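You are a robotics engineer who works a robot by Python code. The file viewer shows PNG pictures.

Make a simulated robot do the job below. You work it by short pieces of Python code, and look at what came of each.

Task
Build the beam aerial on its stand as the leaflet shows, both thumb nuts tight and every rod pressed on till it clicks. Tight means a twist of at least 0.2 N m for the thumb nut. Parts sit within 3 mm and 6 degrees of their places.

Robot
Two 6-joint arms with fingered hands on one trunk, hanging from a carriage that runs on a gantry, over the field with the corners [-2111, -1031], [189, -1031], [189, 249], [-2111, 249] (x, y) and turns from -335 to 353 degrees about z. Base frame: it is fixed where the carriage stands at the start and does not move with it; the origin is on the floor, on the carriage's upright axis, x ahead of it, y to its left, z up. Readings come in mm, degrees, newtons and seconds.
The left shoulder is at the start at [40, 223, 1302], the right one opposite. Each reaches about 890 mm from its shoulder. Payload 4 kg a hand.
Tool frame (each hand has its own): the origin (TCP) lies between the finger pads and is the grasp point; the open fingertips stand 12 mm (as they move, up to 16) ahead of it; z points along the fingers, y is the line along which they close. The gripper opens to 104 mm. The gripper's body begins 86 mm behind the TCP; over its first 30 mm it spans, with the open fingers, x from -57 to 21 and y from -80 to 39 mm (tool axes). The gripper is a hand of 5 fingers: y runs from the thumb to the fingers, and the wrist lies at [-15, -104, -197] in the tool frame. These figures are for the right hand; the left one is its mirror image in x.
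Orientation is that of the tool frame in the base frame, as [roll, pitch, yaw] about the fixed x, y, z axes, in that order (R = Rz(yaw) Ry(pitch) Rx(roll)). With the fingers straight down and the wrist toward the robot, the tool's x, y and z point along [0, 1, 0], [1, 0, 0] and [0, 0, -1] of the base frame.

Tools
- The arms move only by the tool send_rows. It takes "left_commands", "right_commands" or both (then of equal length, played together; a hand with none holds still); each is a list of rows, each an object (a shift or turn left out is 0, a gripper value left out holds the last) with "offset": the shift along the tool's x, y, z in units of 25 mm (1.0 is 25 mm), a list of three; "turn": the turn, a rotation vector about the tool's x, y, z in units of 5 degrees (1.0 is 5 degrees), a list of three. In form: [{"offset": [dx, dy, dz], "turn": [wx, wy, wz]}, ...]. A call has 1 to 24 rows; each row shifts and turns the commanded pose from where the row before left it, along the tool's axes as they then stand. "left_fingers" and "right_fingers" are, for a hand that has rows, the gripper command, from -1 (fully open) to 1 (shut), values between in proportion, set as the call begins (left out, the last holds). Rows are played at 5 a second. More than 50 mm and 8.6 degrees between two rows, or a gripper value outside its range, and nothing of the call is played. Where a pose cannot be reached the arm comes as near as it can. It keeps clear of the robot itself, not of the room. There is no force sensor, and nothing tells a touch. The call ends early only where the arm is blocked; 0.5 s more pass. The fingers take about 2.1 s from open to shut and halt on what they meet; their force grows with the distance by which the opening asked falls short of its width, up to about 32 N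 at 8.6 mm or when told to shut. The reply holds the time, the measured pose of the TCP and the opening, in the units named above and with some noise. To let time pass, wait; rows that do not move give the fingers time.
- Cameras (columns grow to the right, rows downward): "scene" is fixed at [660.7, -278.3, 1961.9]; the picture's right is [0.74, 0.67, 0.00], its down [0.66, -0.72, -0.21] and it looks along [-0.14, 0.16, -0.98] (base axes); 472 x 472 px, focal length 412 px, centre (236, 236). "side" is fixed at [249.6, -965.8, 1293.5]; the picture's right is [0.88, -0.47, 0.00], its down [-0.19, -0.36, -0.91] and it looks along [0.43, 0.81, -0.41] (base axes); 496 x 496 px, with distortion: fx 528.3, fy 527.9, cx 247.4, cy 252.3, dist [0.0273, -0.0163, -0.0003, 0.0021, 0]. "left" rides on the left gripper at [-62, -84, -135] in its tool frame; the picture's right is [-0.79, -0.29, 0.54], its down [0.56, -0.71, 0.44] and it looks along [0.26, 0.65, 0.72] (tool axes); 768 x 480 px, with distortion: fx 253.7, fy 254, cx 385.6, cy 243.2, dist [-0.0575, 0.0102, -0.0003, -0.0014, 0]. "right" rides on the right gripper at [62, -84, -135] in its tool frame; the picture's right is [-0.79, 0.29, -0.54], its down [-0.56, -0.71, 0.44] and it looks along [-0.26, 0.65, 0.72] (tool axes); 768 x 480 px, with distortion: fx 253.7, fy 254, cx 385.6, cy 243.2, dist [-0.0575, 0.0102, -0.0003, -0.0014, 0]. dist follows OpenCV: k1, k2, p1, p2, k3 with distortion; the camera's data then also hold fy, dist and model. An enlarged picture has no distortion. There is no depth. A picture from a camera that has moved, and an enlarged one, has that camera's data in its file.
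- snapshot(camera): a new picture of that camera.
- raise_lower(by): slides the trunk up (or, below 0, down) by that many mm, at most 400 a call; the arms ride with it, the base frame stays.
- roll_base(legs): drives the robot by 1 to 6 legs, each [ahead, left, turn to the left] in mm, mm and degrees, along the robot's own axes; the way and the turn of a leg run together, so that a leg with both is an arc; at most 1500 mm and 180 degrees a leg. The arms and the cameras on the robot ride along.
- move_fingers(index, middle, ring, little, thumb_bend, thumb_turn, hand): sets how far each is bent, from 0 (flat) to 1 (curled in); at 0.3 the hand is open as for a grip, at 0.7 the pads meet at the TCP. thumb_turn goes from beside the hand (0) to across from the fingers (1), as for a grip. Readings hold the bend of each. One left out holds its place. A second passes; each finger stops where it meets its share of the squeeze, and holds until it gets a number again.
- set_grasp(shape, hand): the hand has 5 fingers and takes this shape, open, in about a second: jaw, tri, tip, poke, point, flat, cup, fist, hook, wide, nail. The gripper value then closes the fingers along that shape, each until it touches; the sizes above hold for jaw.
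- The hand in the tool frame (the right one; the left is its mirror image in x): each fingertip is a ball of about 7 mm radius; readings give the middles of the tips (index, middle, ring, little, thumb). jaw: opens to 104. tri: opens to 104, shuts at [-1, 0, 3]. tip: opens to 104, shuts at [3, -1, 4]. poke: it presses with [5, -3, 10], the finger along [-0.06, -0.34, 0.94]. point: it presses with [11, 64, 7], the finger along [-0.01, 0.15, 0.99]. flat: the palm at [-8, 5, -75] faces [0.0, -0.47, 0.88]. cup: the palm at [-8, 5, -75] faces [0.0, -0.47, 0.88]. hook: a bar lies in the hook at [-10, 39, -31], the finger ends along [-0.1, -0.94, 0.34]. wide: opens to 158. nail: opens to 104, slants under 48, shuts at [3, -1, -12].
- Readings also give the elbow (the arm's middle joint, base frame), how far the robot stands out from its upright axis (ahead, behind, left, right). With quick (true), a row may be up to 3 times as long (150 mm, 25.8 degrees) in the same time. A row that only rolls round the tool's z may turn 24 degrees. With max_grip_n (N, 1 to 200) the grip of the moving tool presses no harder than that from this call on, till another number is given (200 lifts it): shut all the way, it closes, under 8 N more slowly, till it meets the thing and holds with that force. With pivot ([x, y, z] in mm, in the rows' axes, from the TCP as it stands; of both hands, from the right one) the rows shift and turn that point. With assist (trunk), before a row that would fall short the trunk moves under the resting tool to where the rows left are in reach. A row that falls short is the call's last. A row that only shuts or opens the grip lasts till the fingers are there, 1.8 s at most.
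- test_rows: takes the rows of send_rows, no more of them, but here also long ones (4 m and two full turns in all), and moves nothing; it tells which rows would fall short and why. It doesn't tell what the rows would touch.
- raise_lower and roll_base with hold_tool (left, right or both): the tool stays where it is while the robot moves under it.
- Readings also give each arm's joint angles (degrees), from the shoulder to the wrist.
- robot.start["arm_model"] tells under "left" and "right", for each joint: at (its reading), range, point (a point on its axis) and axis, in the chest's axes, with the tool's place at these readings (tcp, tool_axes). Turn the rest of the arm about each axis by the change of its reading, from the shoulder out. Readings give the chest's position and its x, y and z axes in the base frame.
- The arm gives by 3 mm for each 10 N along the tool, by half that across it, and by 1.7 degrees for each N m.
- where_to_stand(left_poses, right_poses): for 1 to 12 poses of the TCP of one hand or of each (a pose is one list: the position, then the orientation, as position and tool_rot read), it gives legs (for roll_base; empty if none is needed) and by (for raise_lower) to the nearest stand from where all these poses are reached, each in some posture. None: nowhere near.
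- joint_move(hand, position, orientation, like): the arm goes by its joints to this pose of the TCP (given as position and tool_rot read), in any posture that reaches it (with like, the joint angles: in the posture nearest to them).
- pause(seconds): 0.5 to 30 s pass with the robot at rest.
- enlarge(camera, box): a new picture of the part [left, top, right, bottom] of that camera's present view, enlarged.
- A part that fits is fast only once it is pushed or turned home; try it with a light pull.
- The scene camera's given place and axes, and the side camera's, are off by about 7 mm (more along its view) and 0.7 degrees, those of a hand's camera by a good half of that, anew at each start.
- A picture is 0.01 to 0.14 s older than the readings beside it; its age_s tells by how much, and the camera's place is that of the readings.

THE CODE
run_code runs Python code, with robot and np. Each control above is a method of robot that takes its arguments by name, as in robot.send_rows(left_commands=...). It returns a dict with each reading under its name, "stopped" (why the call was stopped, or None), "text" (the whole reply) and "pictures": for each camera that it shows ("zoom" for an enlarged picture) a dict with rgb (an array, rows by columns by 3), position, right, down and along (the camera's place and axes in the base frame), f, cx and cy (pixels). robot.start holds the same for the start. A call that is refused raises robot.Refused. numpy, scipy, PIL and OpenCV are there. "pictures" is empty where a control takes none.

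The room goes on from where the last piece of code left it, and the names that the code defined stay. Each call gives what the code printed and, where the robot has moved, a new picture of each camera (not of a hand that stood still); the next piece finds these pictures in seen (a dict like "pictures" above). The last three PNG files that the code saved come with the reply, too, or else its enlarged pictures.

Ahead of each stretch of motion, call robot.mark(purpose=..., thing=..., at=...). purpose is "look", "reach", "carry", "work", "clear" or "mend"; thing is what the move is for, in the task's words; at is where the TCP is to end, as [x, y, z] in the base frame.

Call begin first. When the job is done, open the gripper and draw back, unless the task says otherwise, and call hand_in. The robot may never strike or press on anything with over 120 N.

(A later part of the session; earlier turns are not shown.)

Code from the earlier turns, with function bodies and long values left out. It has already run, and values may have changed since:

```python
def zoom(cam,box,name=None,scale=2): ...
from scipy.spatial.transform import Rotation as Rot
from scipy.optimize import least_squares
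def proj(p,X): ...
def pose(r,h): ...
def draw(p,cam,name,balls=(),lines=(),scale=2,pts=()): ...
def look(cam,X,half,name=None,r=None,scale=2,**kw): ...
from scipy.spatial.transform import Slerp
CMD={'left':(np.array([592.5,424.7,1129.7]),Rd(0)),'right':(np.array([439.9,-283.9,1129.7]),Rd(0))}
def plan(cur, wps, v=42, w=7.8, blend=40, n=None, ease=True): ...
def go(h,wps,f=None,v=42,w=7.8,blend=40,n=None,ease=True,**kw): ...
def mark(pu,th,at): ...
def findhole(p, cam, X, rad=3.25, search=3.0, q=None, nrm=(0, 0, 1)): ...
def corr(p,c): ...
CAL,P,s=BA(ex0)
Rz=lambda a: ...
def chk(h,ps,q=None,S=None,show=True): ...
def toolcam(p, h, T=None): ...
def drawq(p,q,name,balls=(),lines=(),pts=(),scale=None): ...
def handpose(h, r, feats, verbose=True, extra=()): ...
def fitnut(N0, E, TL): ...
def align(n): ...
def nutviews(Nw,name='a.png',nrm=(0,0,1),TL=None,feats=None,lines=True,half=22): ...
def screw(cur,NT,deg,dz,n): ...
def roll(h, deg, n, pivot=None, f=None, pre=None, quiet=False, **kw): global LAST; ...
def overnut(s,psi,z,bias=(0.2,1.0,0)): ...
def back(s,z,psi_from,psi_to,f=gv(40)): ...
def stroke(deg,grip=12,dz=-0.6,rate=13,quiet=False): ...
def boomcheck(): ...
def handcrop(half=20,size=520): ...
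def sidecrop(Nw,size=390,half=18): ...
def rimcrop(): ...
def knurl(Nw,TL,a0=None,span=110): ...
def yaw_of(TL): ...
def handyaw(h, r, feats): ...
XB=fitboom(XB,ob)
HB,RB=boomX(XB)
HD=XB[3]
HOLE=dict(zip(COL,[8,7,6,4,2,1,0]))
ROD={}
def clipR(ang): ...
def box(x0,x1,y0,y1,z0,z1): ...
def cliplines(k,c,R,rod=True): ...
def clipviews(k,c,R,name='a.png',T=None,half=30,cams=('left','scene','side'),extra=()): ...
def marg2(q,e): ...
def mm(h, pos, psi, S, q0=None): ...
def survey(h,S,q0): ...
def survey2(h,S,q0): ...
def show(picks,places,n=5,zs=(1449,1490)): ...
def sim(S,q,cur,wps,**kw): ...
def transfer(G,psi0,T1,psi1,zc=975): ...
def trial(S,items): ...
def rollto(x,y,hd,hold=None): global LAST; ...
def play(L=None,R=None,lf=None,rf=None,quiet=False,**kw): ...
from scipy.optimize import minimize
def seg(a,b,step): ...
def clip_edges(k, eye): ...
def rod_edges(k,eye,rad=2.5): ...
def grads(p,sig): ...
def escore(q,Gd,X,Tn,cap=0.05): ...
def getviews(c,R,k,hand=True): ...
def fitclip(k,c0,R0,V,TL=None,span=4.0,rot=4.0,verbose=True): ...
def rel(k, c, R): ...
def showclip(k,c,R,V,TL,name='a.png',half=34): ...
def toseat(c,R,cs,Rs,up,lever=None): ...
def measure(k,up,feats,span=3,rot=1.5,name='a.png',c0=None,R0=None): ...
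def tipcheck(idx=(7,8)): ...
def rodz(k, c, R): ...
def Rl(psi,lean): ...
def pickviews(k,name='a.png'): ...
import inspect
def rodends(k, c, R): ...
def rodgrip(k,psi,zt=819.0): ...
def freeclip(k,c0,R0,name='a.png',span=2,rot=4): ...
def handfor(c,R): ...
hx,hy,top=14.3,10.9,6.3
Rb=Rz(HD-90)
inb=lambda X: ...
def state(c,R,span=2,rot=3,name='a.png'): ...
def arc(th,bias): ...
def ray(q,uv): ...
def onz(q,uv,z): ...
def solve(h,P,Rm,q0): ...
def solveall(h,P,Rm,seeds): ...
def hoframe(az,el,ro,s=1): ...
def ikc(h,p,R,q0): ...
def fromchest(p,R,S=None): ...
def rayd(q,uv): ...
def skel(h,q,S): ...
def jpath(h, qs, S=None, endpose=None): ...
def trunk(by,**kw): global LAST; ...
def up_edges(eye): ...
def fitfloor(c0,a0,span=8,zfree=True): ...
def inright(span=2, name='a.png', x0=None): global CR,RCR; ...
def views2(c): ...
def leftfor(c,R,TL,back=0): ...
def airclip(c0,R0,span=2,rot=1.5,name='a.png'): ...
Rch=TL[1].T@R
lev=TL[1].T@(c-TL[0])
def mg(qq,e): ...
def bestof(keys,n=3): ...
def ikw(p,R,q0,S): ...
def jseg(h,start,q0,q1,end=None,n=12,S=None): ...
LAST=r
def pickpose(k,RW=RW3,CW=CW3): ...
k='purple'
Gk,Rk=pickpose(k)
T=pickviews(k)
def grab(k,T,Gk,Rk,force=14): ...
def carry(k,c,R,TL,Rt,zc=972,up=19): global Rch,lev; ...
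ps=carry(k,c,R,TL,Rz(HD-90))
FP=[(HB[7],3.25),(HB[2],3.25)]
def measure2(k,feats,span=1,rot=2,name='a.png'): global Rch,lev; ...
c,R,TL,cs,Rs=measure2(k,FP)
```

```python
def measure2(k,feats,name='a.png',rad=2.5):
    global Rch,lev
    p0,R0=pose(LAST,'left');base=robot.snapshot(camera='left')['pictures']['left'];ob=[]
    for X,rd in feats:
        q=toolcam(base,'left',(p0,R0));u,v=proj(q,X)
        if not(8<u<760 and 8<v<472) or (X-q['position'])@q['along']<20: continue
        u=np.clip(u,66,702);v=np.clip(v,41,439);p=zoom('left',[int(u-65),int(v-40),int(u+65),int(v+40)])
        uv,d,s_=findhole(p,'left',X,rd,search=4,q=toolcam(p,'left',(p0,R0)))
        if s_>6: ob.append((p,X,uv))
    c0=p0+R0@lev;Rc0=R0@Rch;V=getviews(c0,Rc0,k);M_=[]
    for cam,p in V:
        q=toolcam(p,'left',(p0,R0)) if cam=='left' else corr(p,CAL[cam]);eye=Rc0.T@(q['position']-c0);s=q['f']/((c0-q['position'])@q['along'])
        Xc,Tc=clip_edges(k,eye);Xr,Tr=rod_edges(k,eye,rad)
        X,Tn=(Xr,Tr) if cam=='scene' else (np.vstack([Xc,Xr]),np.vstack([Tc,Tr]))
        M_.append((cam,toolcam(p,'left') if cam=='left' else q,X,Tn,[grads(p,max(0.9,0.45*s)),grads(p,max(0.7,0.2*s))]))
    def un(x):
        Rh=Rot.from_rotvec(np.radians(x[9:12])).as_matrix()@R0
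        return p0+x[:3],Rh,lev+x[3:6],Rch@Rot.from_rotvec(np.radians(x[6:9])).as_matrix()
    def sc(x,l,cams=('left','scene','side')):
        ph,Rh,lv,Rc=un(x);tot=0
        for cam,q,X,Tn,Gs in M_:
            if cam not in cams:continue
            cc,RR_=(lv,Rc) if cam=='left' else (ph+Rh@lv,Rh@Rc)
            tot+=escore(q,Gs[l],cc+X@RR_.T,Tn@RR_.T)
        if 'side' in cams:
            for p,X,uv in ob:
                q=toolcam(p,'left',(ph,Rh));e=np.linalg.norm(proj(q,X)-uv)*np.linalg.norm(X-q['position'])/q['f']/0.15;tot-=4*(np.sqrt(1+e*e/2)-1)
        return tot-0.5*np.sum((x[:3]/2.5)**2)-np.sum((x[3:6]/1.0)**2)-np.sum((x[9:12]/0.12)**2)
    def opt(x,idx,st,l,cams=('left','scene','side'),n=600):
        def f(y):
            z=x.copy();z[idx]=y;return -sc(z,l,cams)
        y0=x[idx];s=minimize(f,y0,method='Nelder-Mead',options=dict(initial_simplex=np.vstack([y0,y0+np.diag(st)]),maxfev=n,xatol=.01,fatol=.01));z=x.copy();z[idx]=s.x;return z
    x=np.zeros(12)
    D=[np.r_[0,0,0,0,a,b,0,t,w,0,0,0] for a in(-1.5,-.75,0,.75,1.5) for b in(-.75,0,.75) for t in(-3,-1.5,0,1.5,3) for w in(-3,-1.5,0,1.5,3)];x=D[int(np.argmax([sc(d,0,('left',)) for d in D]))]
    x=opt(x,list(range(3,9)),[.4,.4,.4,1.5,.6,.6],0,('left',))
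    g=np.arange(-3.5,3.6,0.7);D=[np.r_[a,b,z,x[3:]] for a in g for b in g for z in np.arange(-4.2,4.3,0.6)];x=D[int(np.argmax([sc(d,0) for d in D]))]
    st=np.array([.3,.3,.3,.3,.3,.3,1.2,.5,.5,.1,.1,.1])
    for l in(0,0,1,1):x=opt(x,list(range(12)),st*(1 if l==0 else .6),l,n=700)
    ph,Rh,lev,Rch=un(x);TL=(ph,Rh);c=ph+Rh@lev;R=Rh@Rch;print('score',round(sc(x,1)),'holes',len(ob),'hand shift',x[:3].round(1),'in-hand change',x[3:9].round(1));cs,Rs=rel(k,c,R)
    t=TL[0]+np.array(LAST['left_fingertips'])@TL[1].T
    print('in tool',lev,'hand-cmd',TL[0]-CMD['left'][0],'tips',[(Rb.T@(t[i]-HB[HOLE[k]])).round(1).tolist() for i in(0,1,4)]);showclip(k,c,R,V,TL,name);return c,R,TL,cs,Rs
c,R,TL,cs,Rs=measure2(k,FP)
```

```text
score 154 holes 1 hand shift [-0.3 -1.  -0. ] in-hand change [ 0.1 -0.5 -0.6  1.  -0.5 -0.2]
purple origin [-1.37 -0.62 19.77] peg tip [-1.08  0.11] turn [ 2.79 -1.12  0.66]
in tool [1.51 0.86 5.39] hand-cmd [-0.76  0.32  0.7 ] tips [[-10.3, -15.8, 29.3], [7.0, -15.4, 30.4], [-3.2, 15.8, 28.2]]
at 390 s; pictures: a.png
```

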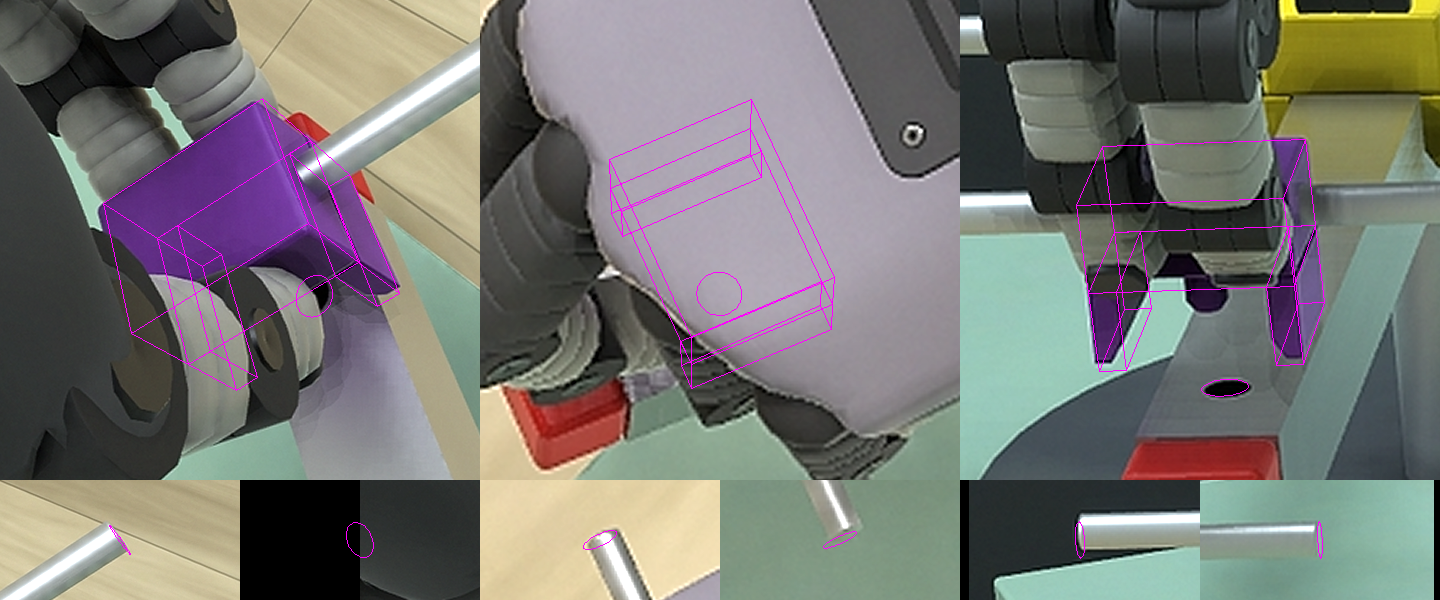

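```python
ce=cs+Rb@[-1.2,-0.3,20.4];Re=Rb@Rot.from_rotvec(np.radians([1.3,-0.6,0.6])).as_matrix()
lv=TL[1].T@(c-TL[0])
A=toseat(ce,Re,cs,Rs,15,lever=lv);Bp=toseat(ce,Re,cs,Rs,9.8,lever=lv)
mark('carry','purple rod',Bp[0])
r=play(L=[A,toseat(ce,Re,cs,Rs,12,lever=lv),Bp])
c,R,TL,cs,Rs=measure2(k,FP)
p=look('side',HB[8]+[0,0,8],22,'b.png')
```

```text
left pos [496.6   1.3 930.7] err [0.72 0.71 0.62] rerr [-0.02 -0.02  0.32] gap 17.0 q [ -23.   66.   76.  114.  -78. -118.]
stopped None t 391.1 chest [48.9, -387.5, 1449.0]
score 169 holes 1 hand shift [-1.2 -1.5 -1.1] in-hand change [ 0.   0.2  0.  -2.5 -0.3 -0.7]
purple origin [ 0.59 -1.52  8.04] peg tip [ 0.83 -1.83] turn [-1.19 -0.93 -0.55]
in tool [1.55 1.11 5.41] hand-cmd [-0.53 -0.83 -0.43] tips [[-8.5, -16.3, 18.0], [8.8, -16.0, 19.0], [-1.1, 15.2, 16.1]]
at 391 s; pictures: scene, left, side, a.png, b.png
```

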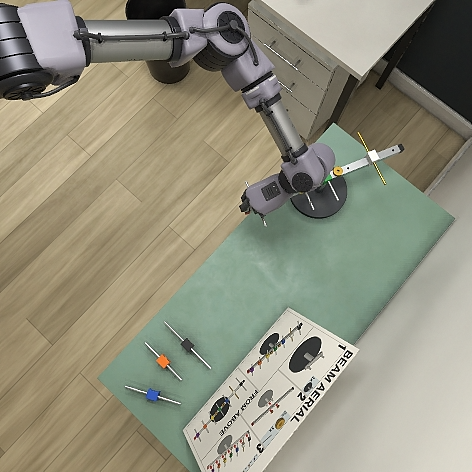

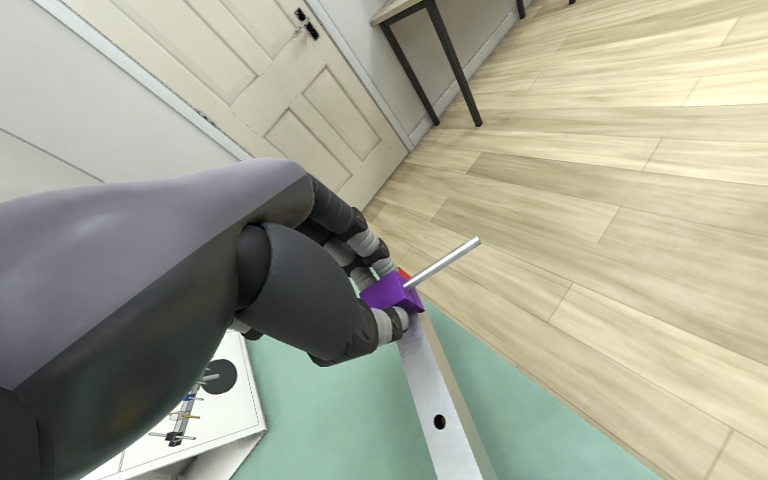

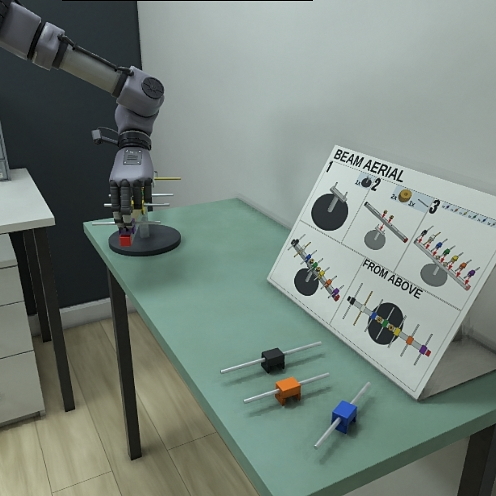

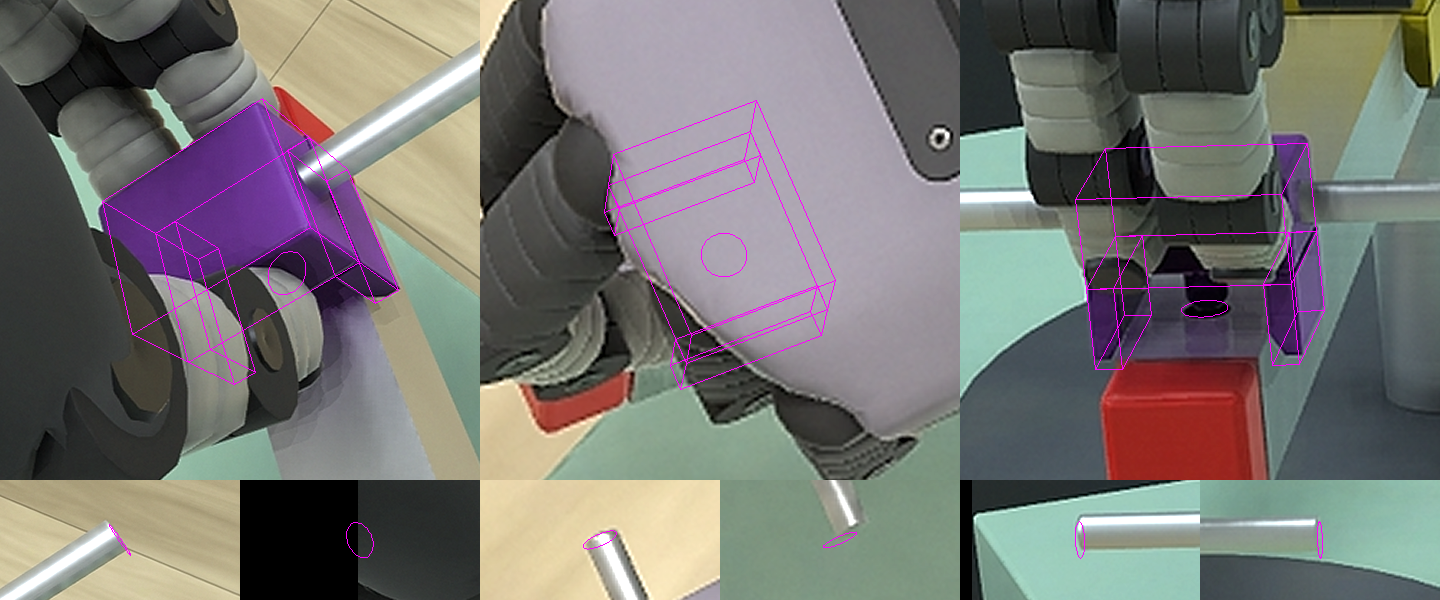

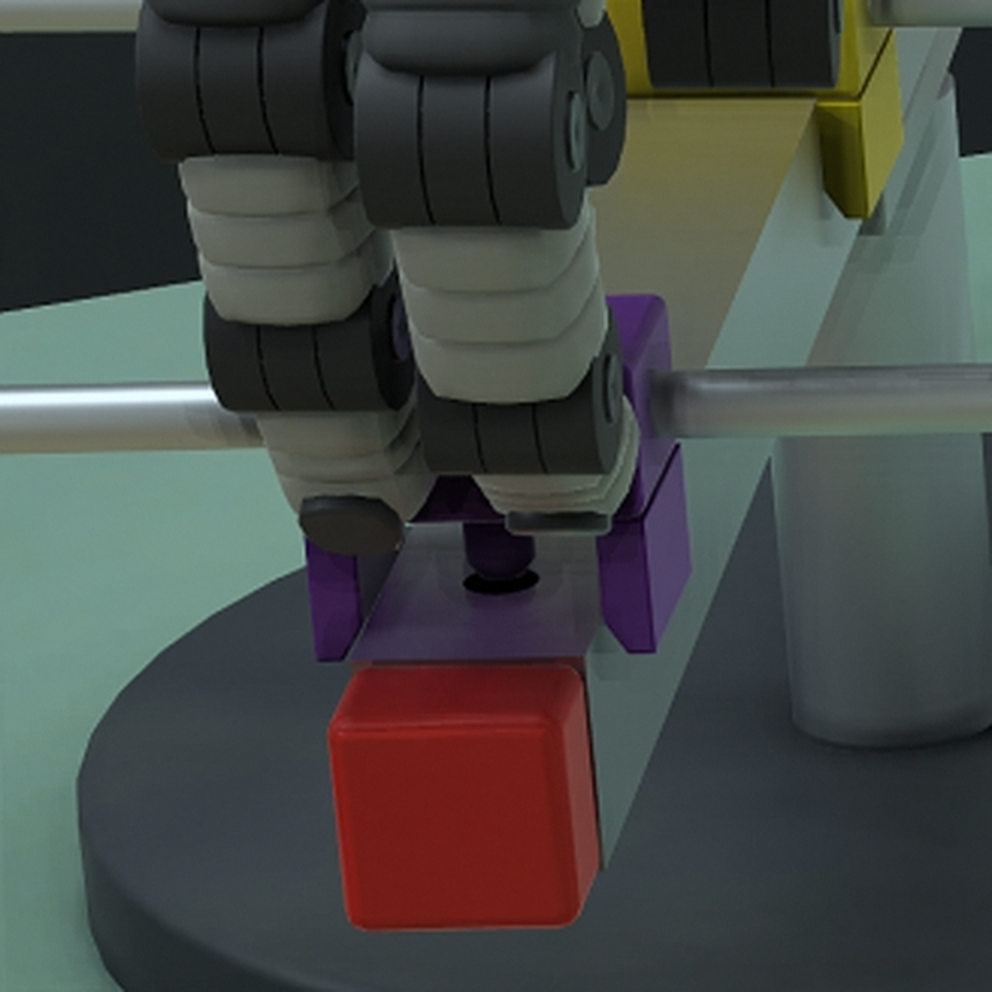

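```python
src=inspect.getsource(measure2).replace("escore(q,Gs[l],cc+X@RR_.T,Tn@RR_.T)","escore(q,Gs[l],cc+X@RR_.T,Tn@RR_.T,cap=CAP)*1.6").replace("def measure2(k,feats,name='a.png',rad=2.5)","def measure3(k,feats,name='a.png',rad=2.6,CAP=0.25)")
exec(src)
c,R,TL,cs,Rs=measure3(k,FP)
pz=zoom('left',[350,255,446,315]);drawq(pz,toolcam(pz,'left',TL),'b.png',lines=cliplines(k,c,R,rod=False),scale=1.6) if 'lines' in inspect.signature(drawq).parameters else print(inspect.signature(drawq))
```

```text
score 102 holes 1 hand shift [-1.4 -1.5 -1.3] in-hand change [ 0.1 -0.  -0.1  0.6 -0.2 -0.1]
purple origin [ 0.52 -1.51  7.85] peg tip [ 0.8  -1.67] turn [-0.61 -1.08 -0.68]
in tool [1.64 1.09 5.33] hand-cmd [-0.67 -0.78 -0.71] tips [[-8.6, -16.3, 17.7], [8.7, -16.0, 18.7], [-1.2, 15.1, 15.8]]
at 391 s; pictures: a.png, b.png
```

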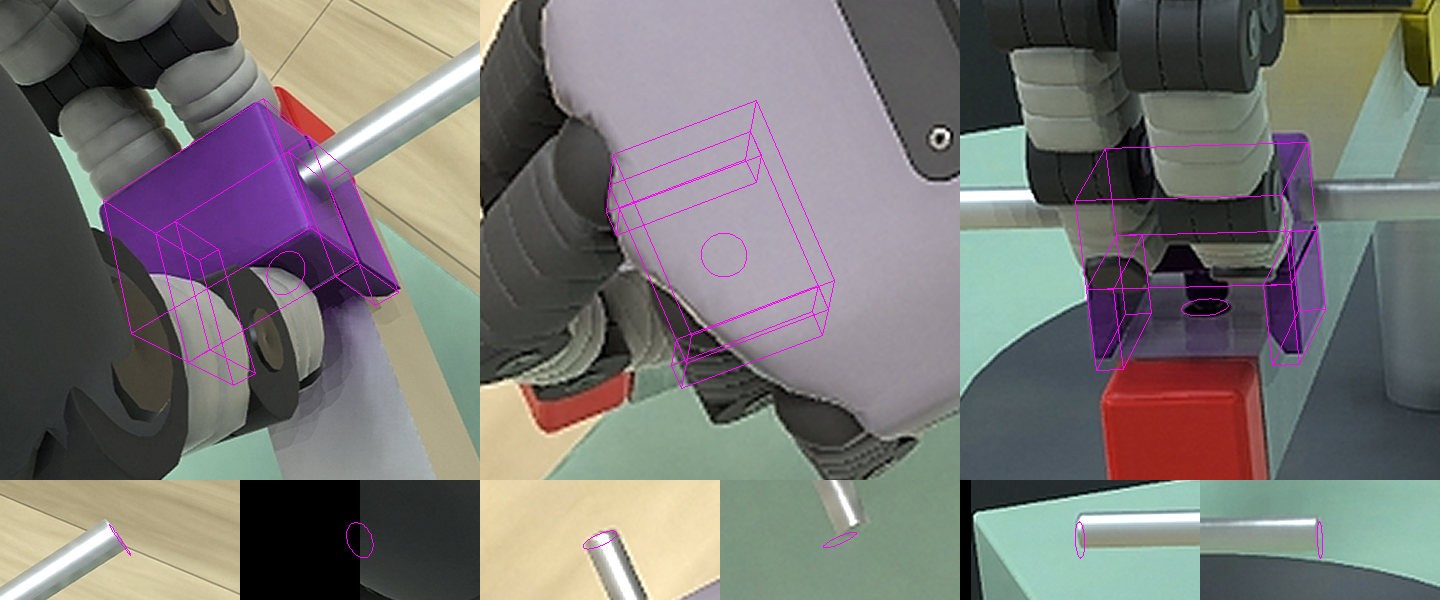

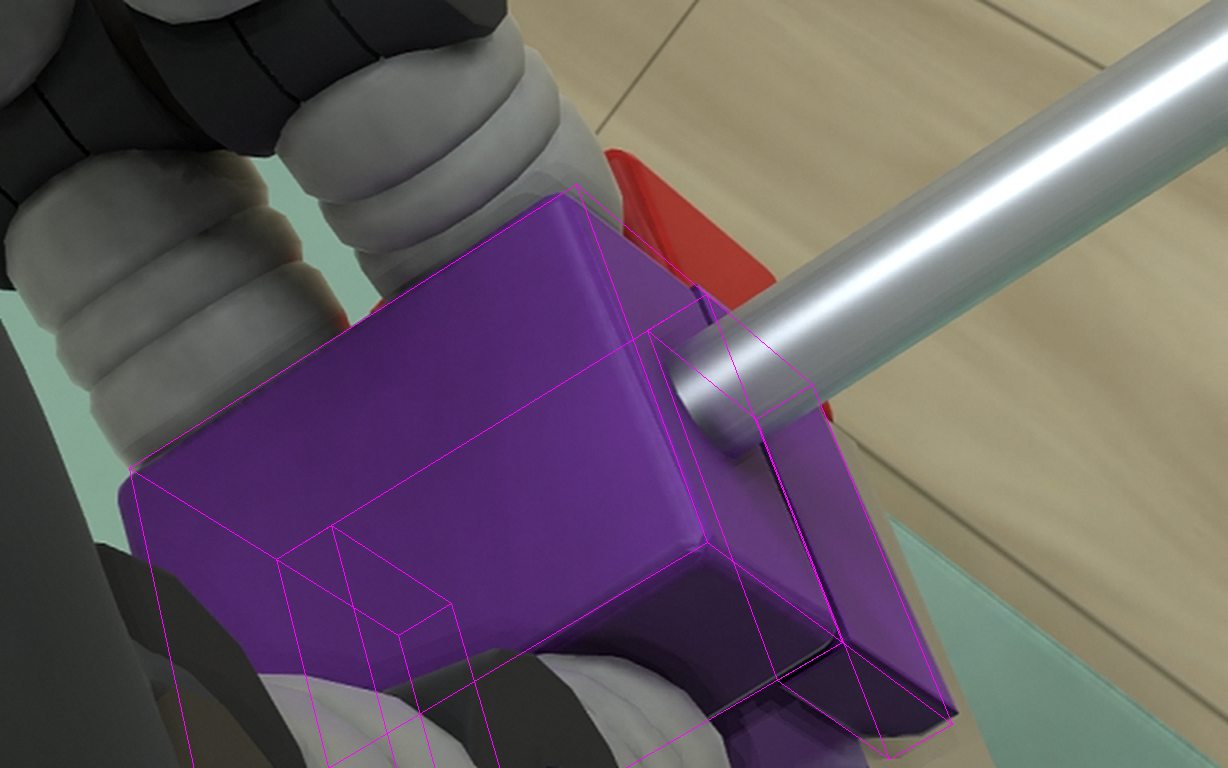

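```python
src=inspect.getsource(measure2).replace("escore(q,Gs[l],cc+X@RR_.T,Tn@RR_.T)","escore(q,Gs[l],cc+X@RR_.T,Tn@RR_.T,cap=CAP)*1.4").replace("def measure2(k,feats,name='a.png',rad=2.5)","def measure3(k,feats,name='a.png',rad=2.6,CAP=0.15)").replace("(x[3:6]/1.0)","(x[3:6]/2.5)")
src=src.replace("    st=np.array([.3,","""    ry=lev-MOUNT['left'][0];ry/=np.linalg.norm(ry);hr=np.array([0,0,-1.]) if not ob else ob[0][1]-(p0+R0@MOUNT['left'][0]);hr/=np.linalg.norm(hr)
    D=[x+np.r_[hr*b,ry*a,ro,ti,0,0,0,0] for a in np.arange(-4,4.1,0.5) for b in np.arange(-3,3.1,0.5) for ro in(-2,0,2) for ti in(-0.6,0,0.6)];x=D[int(np.argmax([sc(d,1) for d in D]))]
    st=np.array([.3,""").replace("for l in(0,0,1,1)","for l in(1,1,1)")
exec(src)
c,R,TL,cs,Rs=measure3(k,FP)
```

```text
score 102 holes 1 hand shift [-1.3 -1.3 -0.2] in-hand change [-0.1 -0.2  0.2 -2.7  0.5  0.7]
purple origin [ 0.37 -1.05  8.74] peg tip [ 0.52 -1.94] turn [-3.37 -0.56  0.08]
in tool [1.51 0.85 5.55] hand-cmd [-0.59 -0.56  0.43] tips [[-8.6, -16.1, 18.9], [8.7, -15.8, 19.9], [-1.3, 15.4, 16.9]]
at 391 s; pictures: a.png
```

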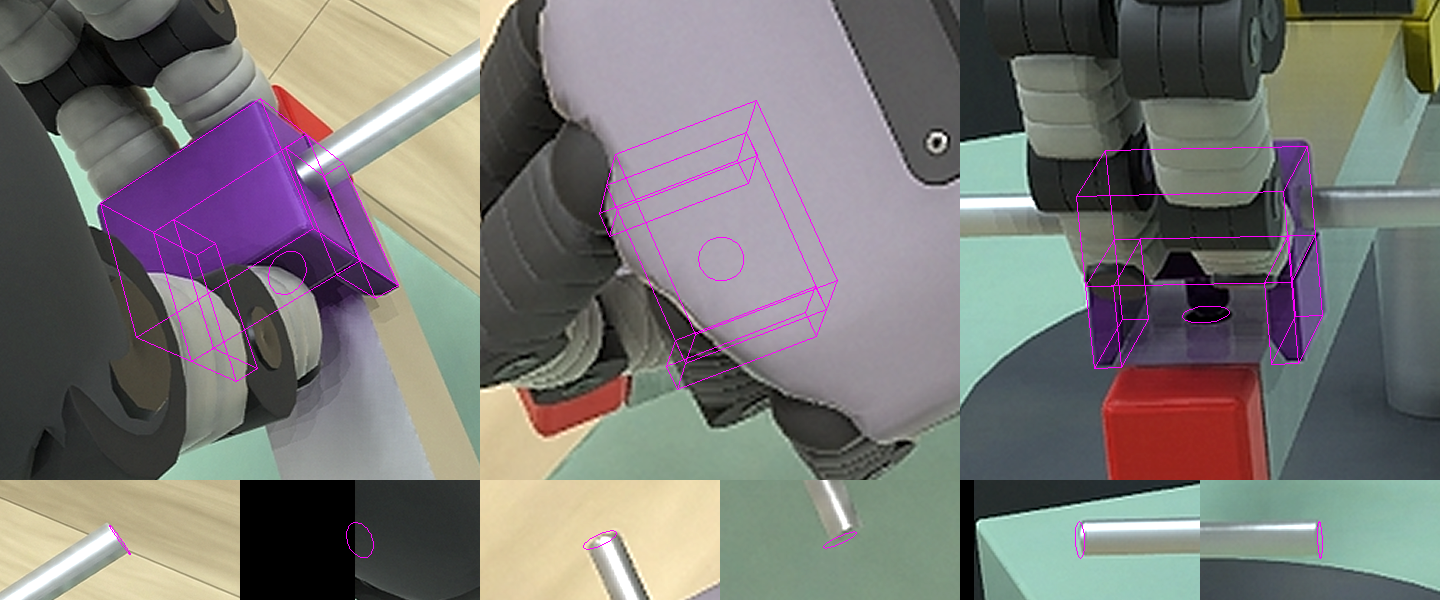

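```python
pz=zoom('left',[350,255,446,315]);psd=look('side',HB[8]+[0,0,8],22);qs=corr(psd,CAL['side'])
p0,R0=pose(LAST,'left');ph7=zoom('left',[375,382,505,462]);uv7,_,s7=findhole(ph7,'left',HB[7],3.25,search=4,q=toolcam(ph7,'left',(p0,R0)))
oL=[([-hx,-hy,top_],uv) for top_,uv in((6.3,(570,186)),(-7,(697,286)))]+[([hx,-hy,6.3],(115,484)),([-hx,hy,6.3],(704,542)),([-hx,hy,-7],(838,637)),([-hx,hy,-19.1],(958,712))]
oS=[([hx,-hy,-19.1],(654,652)),([-hx,-hy,-19.1],(318,661)),([hx,hy,-19.1],(691,568)),([hx,-hy,-7],(644,516)),([hx,hy,-7],(680,445)),([hx,hy,6.3],(665,294))]
print('hole in side',proj(qs,HB[8])*2)
def f(x):
    R_=Rb@Rot.from_rotvec(np.radians(x[3:6])).as_matrix();c_=cs+Rb@x[:3];T_=(p0+x[6:9],R0);ql=toolcam(pz,'left',T_)
    r_=[(proj(ql,c_+R_@X)*1.6-uv)/4 for X,uv in oL]+[(proj(qs,c_+R_@X)*2-uv)/2 for X,uv in oS]+[(proj(toolcam(ph7,'left',T_),HB[7])-uv7)/1.5,x[6:9]/2.5]
    return np.concatenate(r_)
s=least_squares(f,[0,-1,9,0,0,0,0,0,0]);print(s.x.round(2),s.fun.round(1))
Re=Rb@Rot.from_rotvec(np.radians(s.x[3:6])).as_matrix();ce=cs+Rb@s.x[:3];print('peg',Rb.T@(ce+Re@[0,0,-15]-HB[8]),'in tool',R0.T@(ce-p0-s.x[6:9]))
print(np.sqrt(np.diag(np.linalg.inv(s.jac.T@s.jac))).round(2))
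```

```text
hole in side [496.5  578.11]
[ 0.55 -0.06  8.95 -2.4  -0.67  0.47 -1.02 -1.76 -2.24] [-2.4 -1.  -1.3  0.2 -1.  -0.3  1.2  1.2  1.5  0.7 -1.1  0.8 -0.3  0.2  1.   0.1 -0.4  0.8 -1.6  2.  -1.  -2.7 -0.3  0.7  1.9 -1.2 -0.4 -0.7 -0.9]
peg [ 0.73 -0.68  0.96] in tool [ 1.19 -0.26  3.19]
[0.08 0.29 0.12 0.34 0.25 0.24 0.15 0.2  0.6 ]
at 391 s; pictures: 1453_zoom.png, 1455_zoom.png, 1456_zoom.png
```

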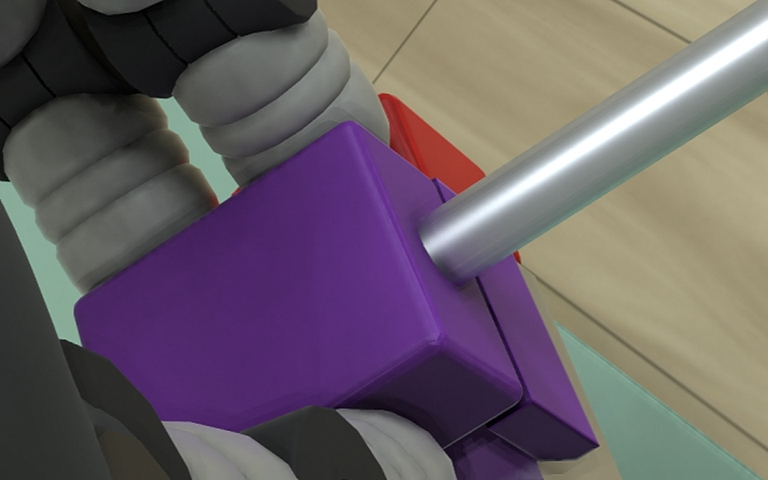

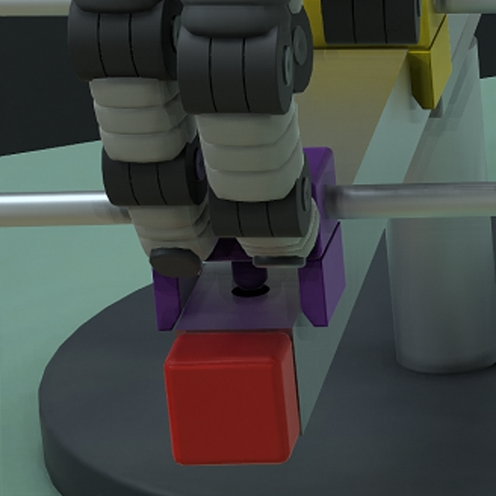

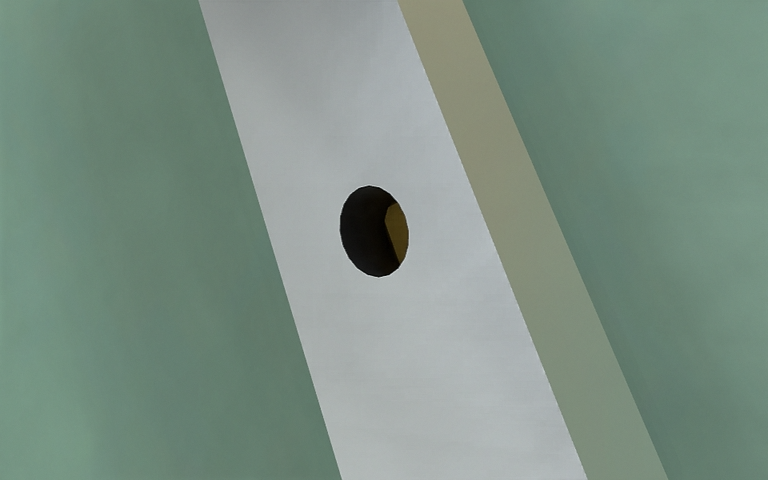

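```python
ce=cs+Rb@[0.15,-0.45,8.9];Re=Rb@Rot.from_rotvec(np.radians([-2.6,-0.6,0.3])).as_matrix();lv=np.array([1.3,0.2,4.2])
ps=[toseat(ce,Re,cs,Rs,u,lever=lv) for u in(9.0,8.0,6.0,3.5)]
mark('carry','purple rod',ps[-1][0])
r=play(L=ps)
print(rodends(k,cs,Rs),rodends('yellow',HB[6]+[0,0,7],Rb))
p=look('side',HB[8]+[0,0,8],22,'b.png')
```

```text
left pos [494.2   1.3 925.4] err [-1.71  0.43  0.69] rerr [-0.12  0.21  0.18] gap 16.7 q [ -24.   66.   78.  111.  -76. -116.]
stopped None t 392.2 chest [48.9, -387.5, 1449.0]
z 3.20 tilt 1.20 ends 1.81 4.59 z -0.30 tilt -0.50 ends 0.33 -0.93
at 392 s; pictures: scene, left, side, b.png
```

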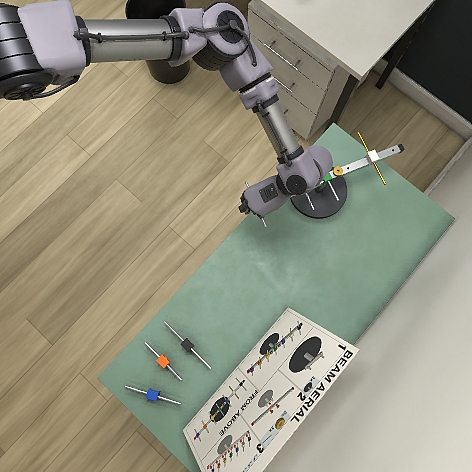

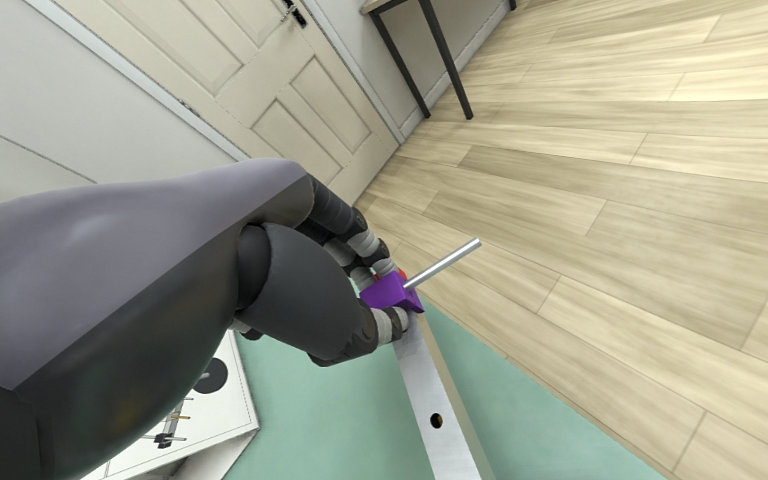

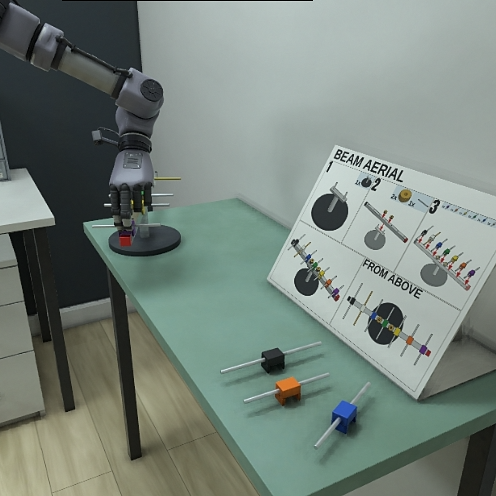

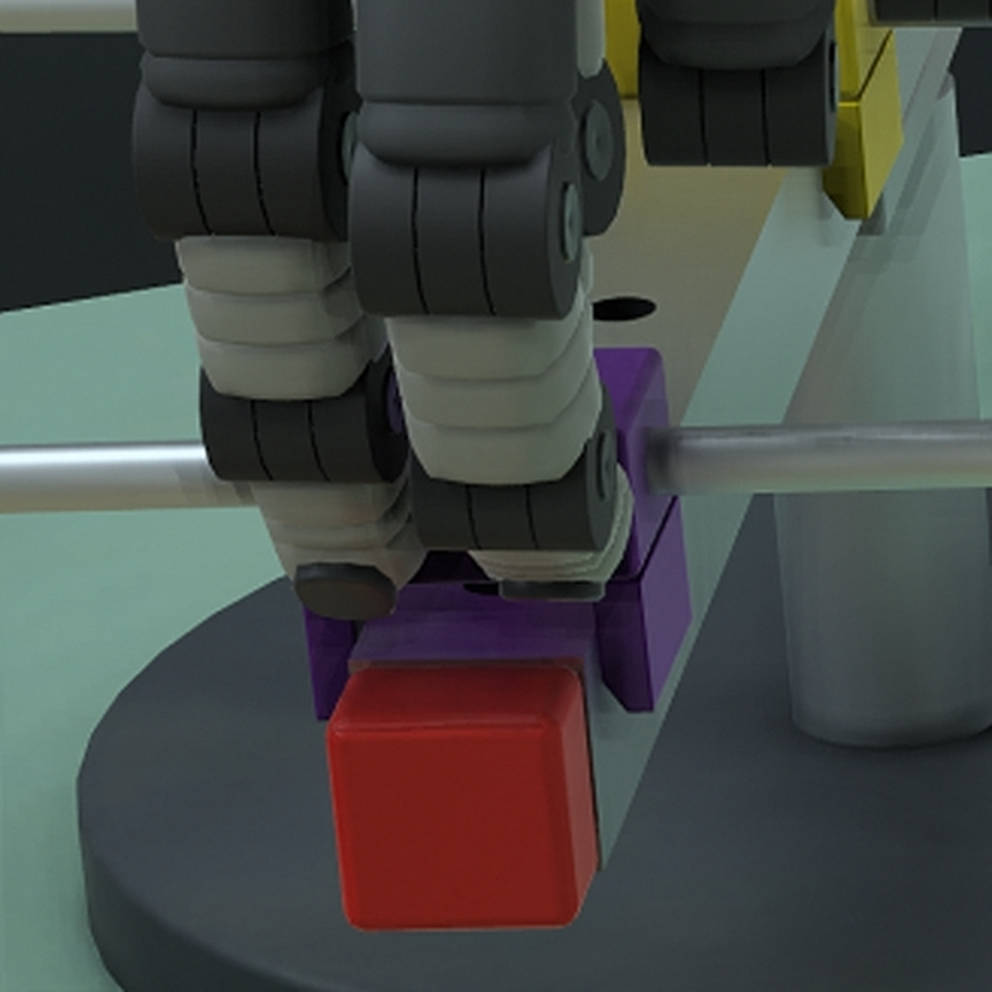

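```python
p0,R0=CMD['left'];D=Rot.from_rotvec(Rb[:,1]*np.radians(0.9)).as_matrix();R1=D@R0
mark('work','purple rod',p0+[0,0,-7])
r=play(L=[(p0+[0,0,-z],R1) for z in(1.5,3.2,5.2,7.0)],lf=1,max_grip_n=22)
print(rodends(k,cs,Rs),rodends('white',HB[1]+[0,0,6.5],Rb),LAST['left_fingertips'])
p=look('side',HB[8]+[0,0,8],22,'b.png')
```

```text
left pos [496.7   1.5 920.6] err [0.79 0.63 2.89] rerr [ 0.21 -0.06  0.16] gap 14.1 q [ -22.   64.   77.  108.  -78. -115.]
stopped None t 393.5 chest [49.4, -387.1, 1449.2]
z 0.40 tilt -1.00 ends 1.56 -0.76 z 1.60 tilt -0.40 ends 2.17 1.03 [[-6.5, 14.7, 3.8], [10.4, 15.6, 3.7], [26.4, -3.9, -65.9], [43.0, -7.4, -70.5], [1.0, -9.6, 1.6]]
at 396 s; pictures: scene, left, side, b.png
```

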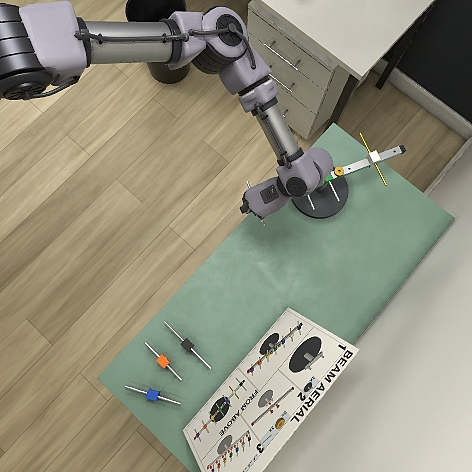

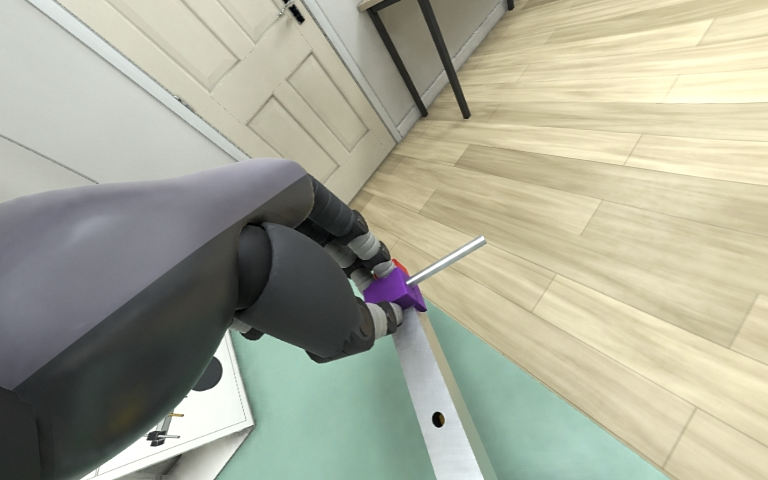

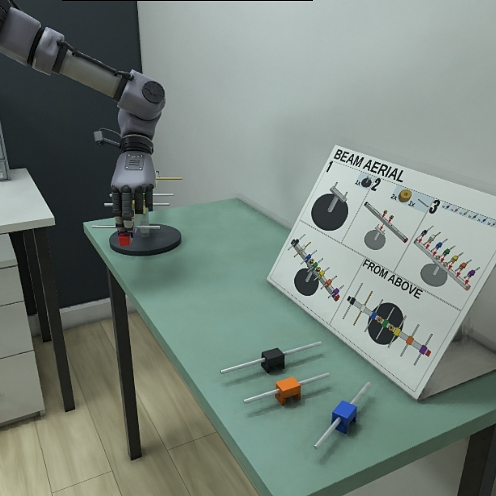

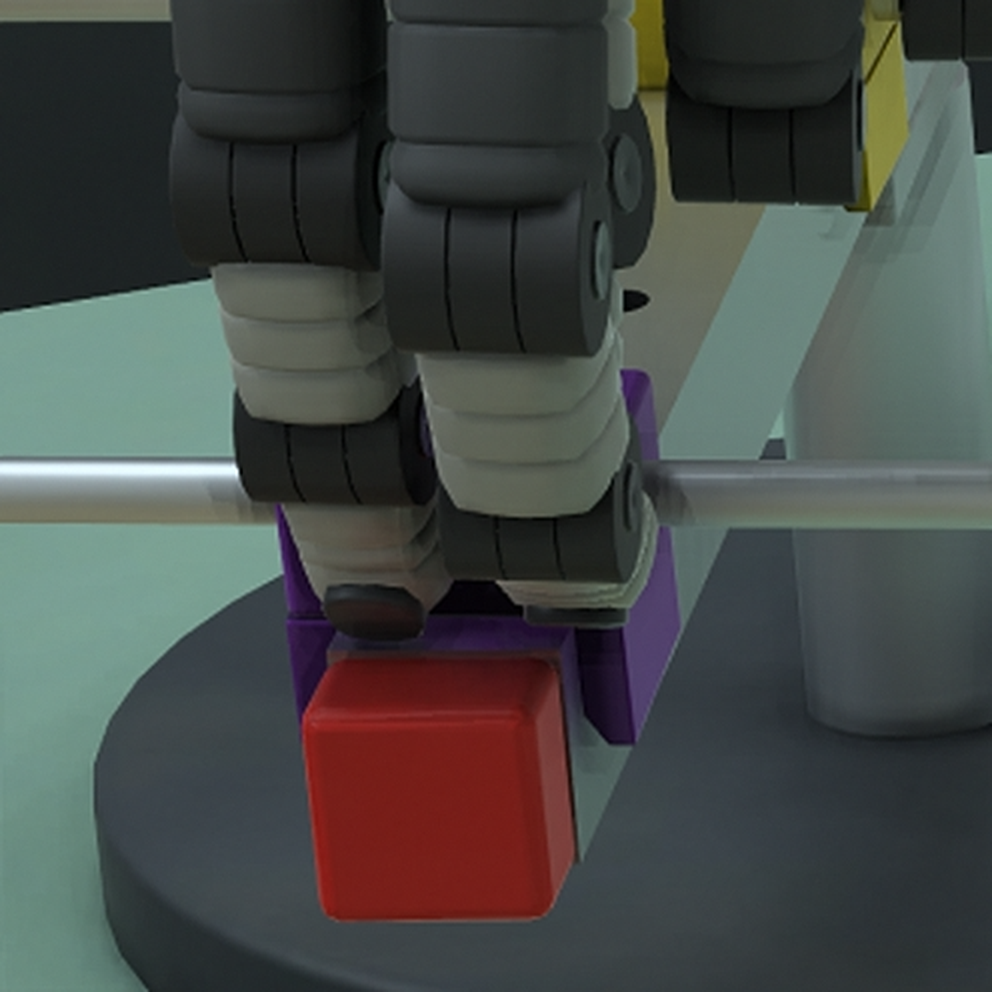

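```python
print(XB)
p=look('side',HB[4]+[0,0,-30],70,'a.png')
p=look('scene',HB[3],85,'b.png')
p=zoom('left',[330,245,474,335]);draw(p,'left','c.png',scale=1.5)
```

```text
[584.37 183.55 909.3   64.41   0.     0.  ]
at 396 s; pictures: a.png, b.png, c.png
```

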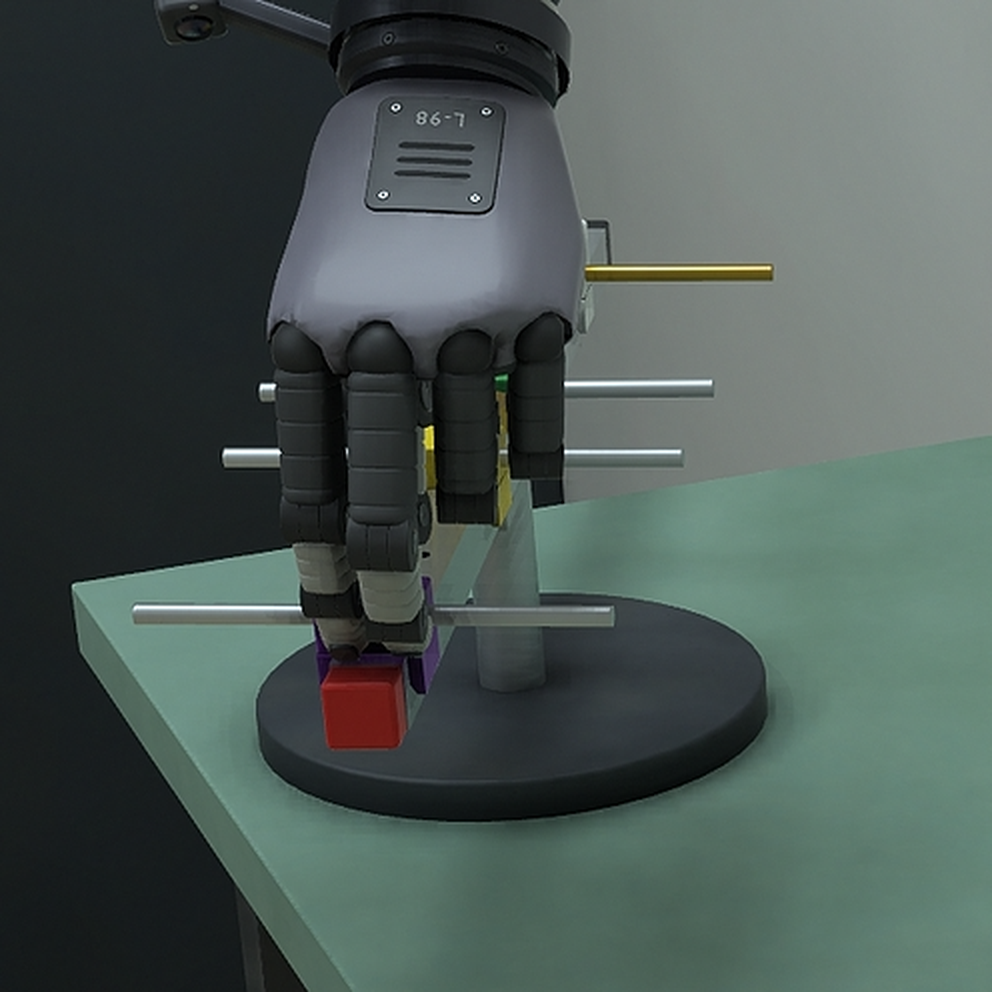

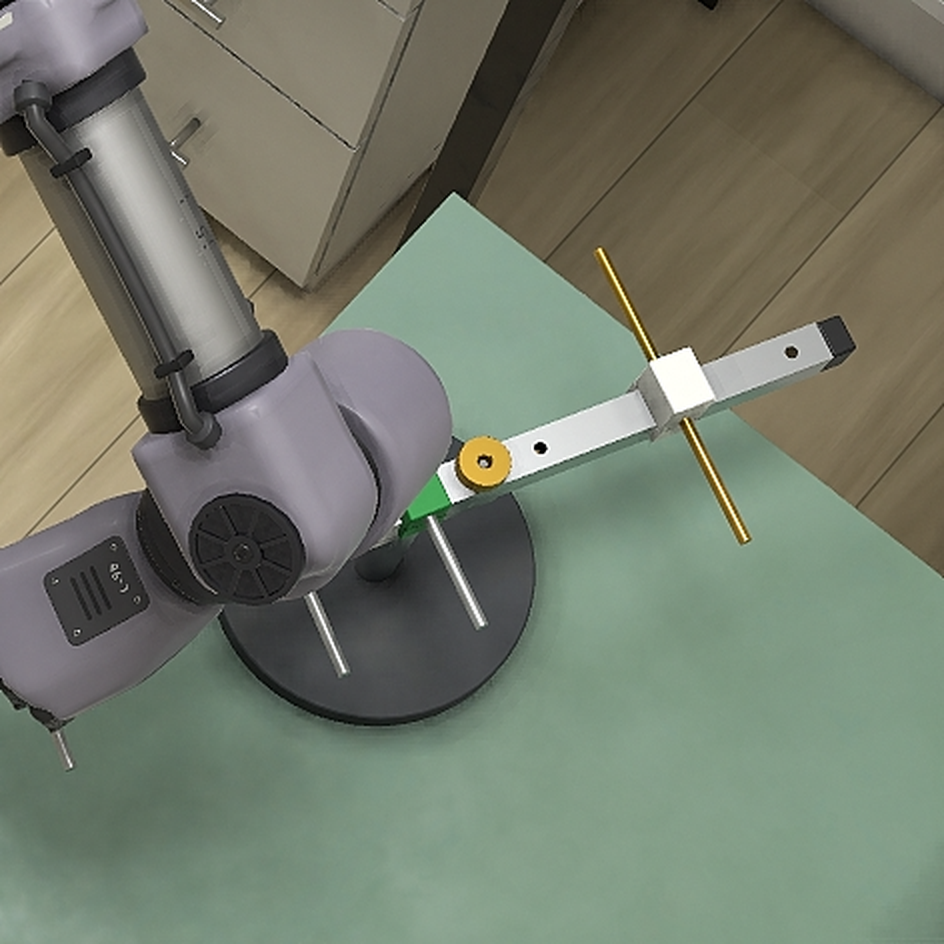

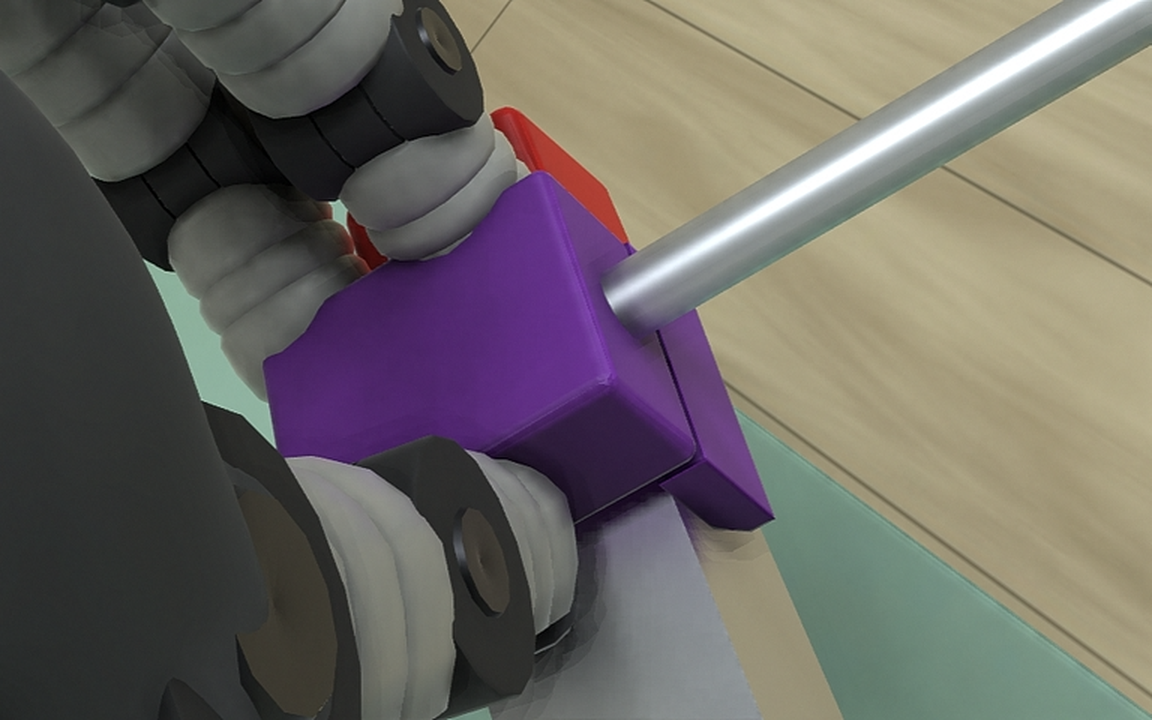

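```python
p0,R0=CMD['left']
mark('work','purple rod',p0+[0,0,4.3])
r=play(L=[(p0+[0,0,z],R0) for z in(2.2,3.4,4.3)],lf=1,max_grip_n=12)
print(rodends(k,cs,Rs),rodends('white',HB[1]+[0,0,6.5],Rb),LAST['left_fingertips'])
p=look('side',HB[8]+[0,0,8],22,'b.png')
p=zoom('left',[330,245,474,335]);draw(p,'left','c.png',scale=1.5)
```

```text
left pos [496.7   2.6 922.9] err [0.79 1.73 0.89] rerr [ 0.17 -0.15  0.27] gap 9.5 q [ -23.   65.   78.  109.  -77. -115.]
stopped None t 396.6 chest [49.2, -387.1, 1449.0]
z 1.60 tilt -0.30 ends 1.95 1.25 z 1.60 tilt -0.40 ends 2.17 1.03 [[-6.5, 12.0, 4.5], [9.5, 13.1, 2.6], [27.4, -5.8, -62.9], [41.9, -8.3, -68.1], [0.9, -12.9, 2.8]]
at 397 s; pictures: scene, side, b.png, c.png
```

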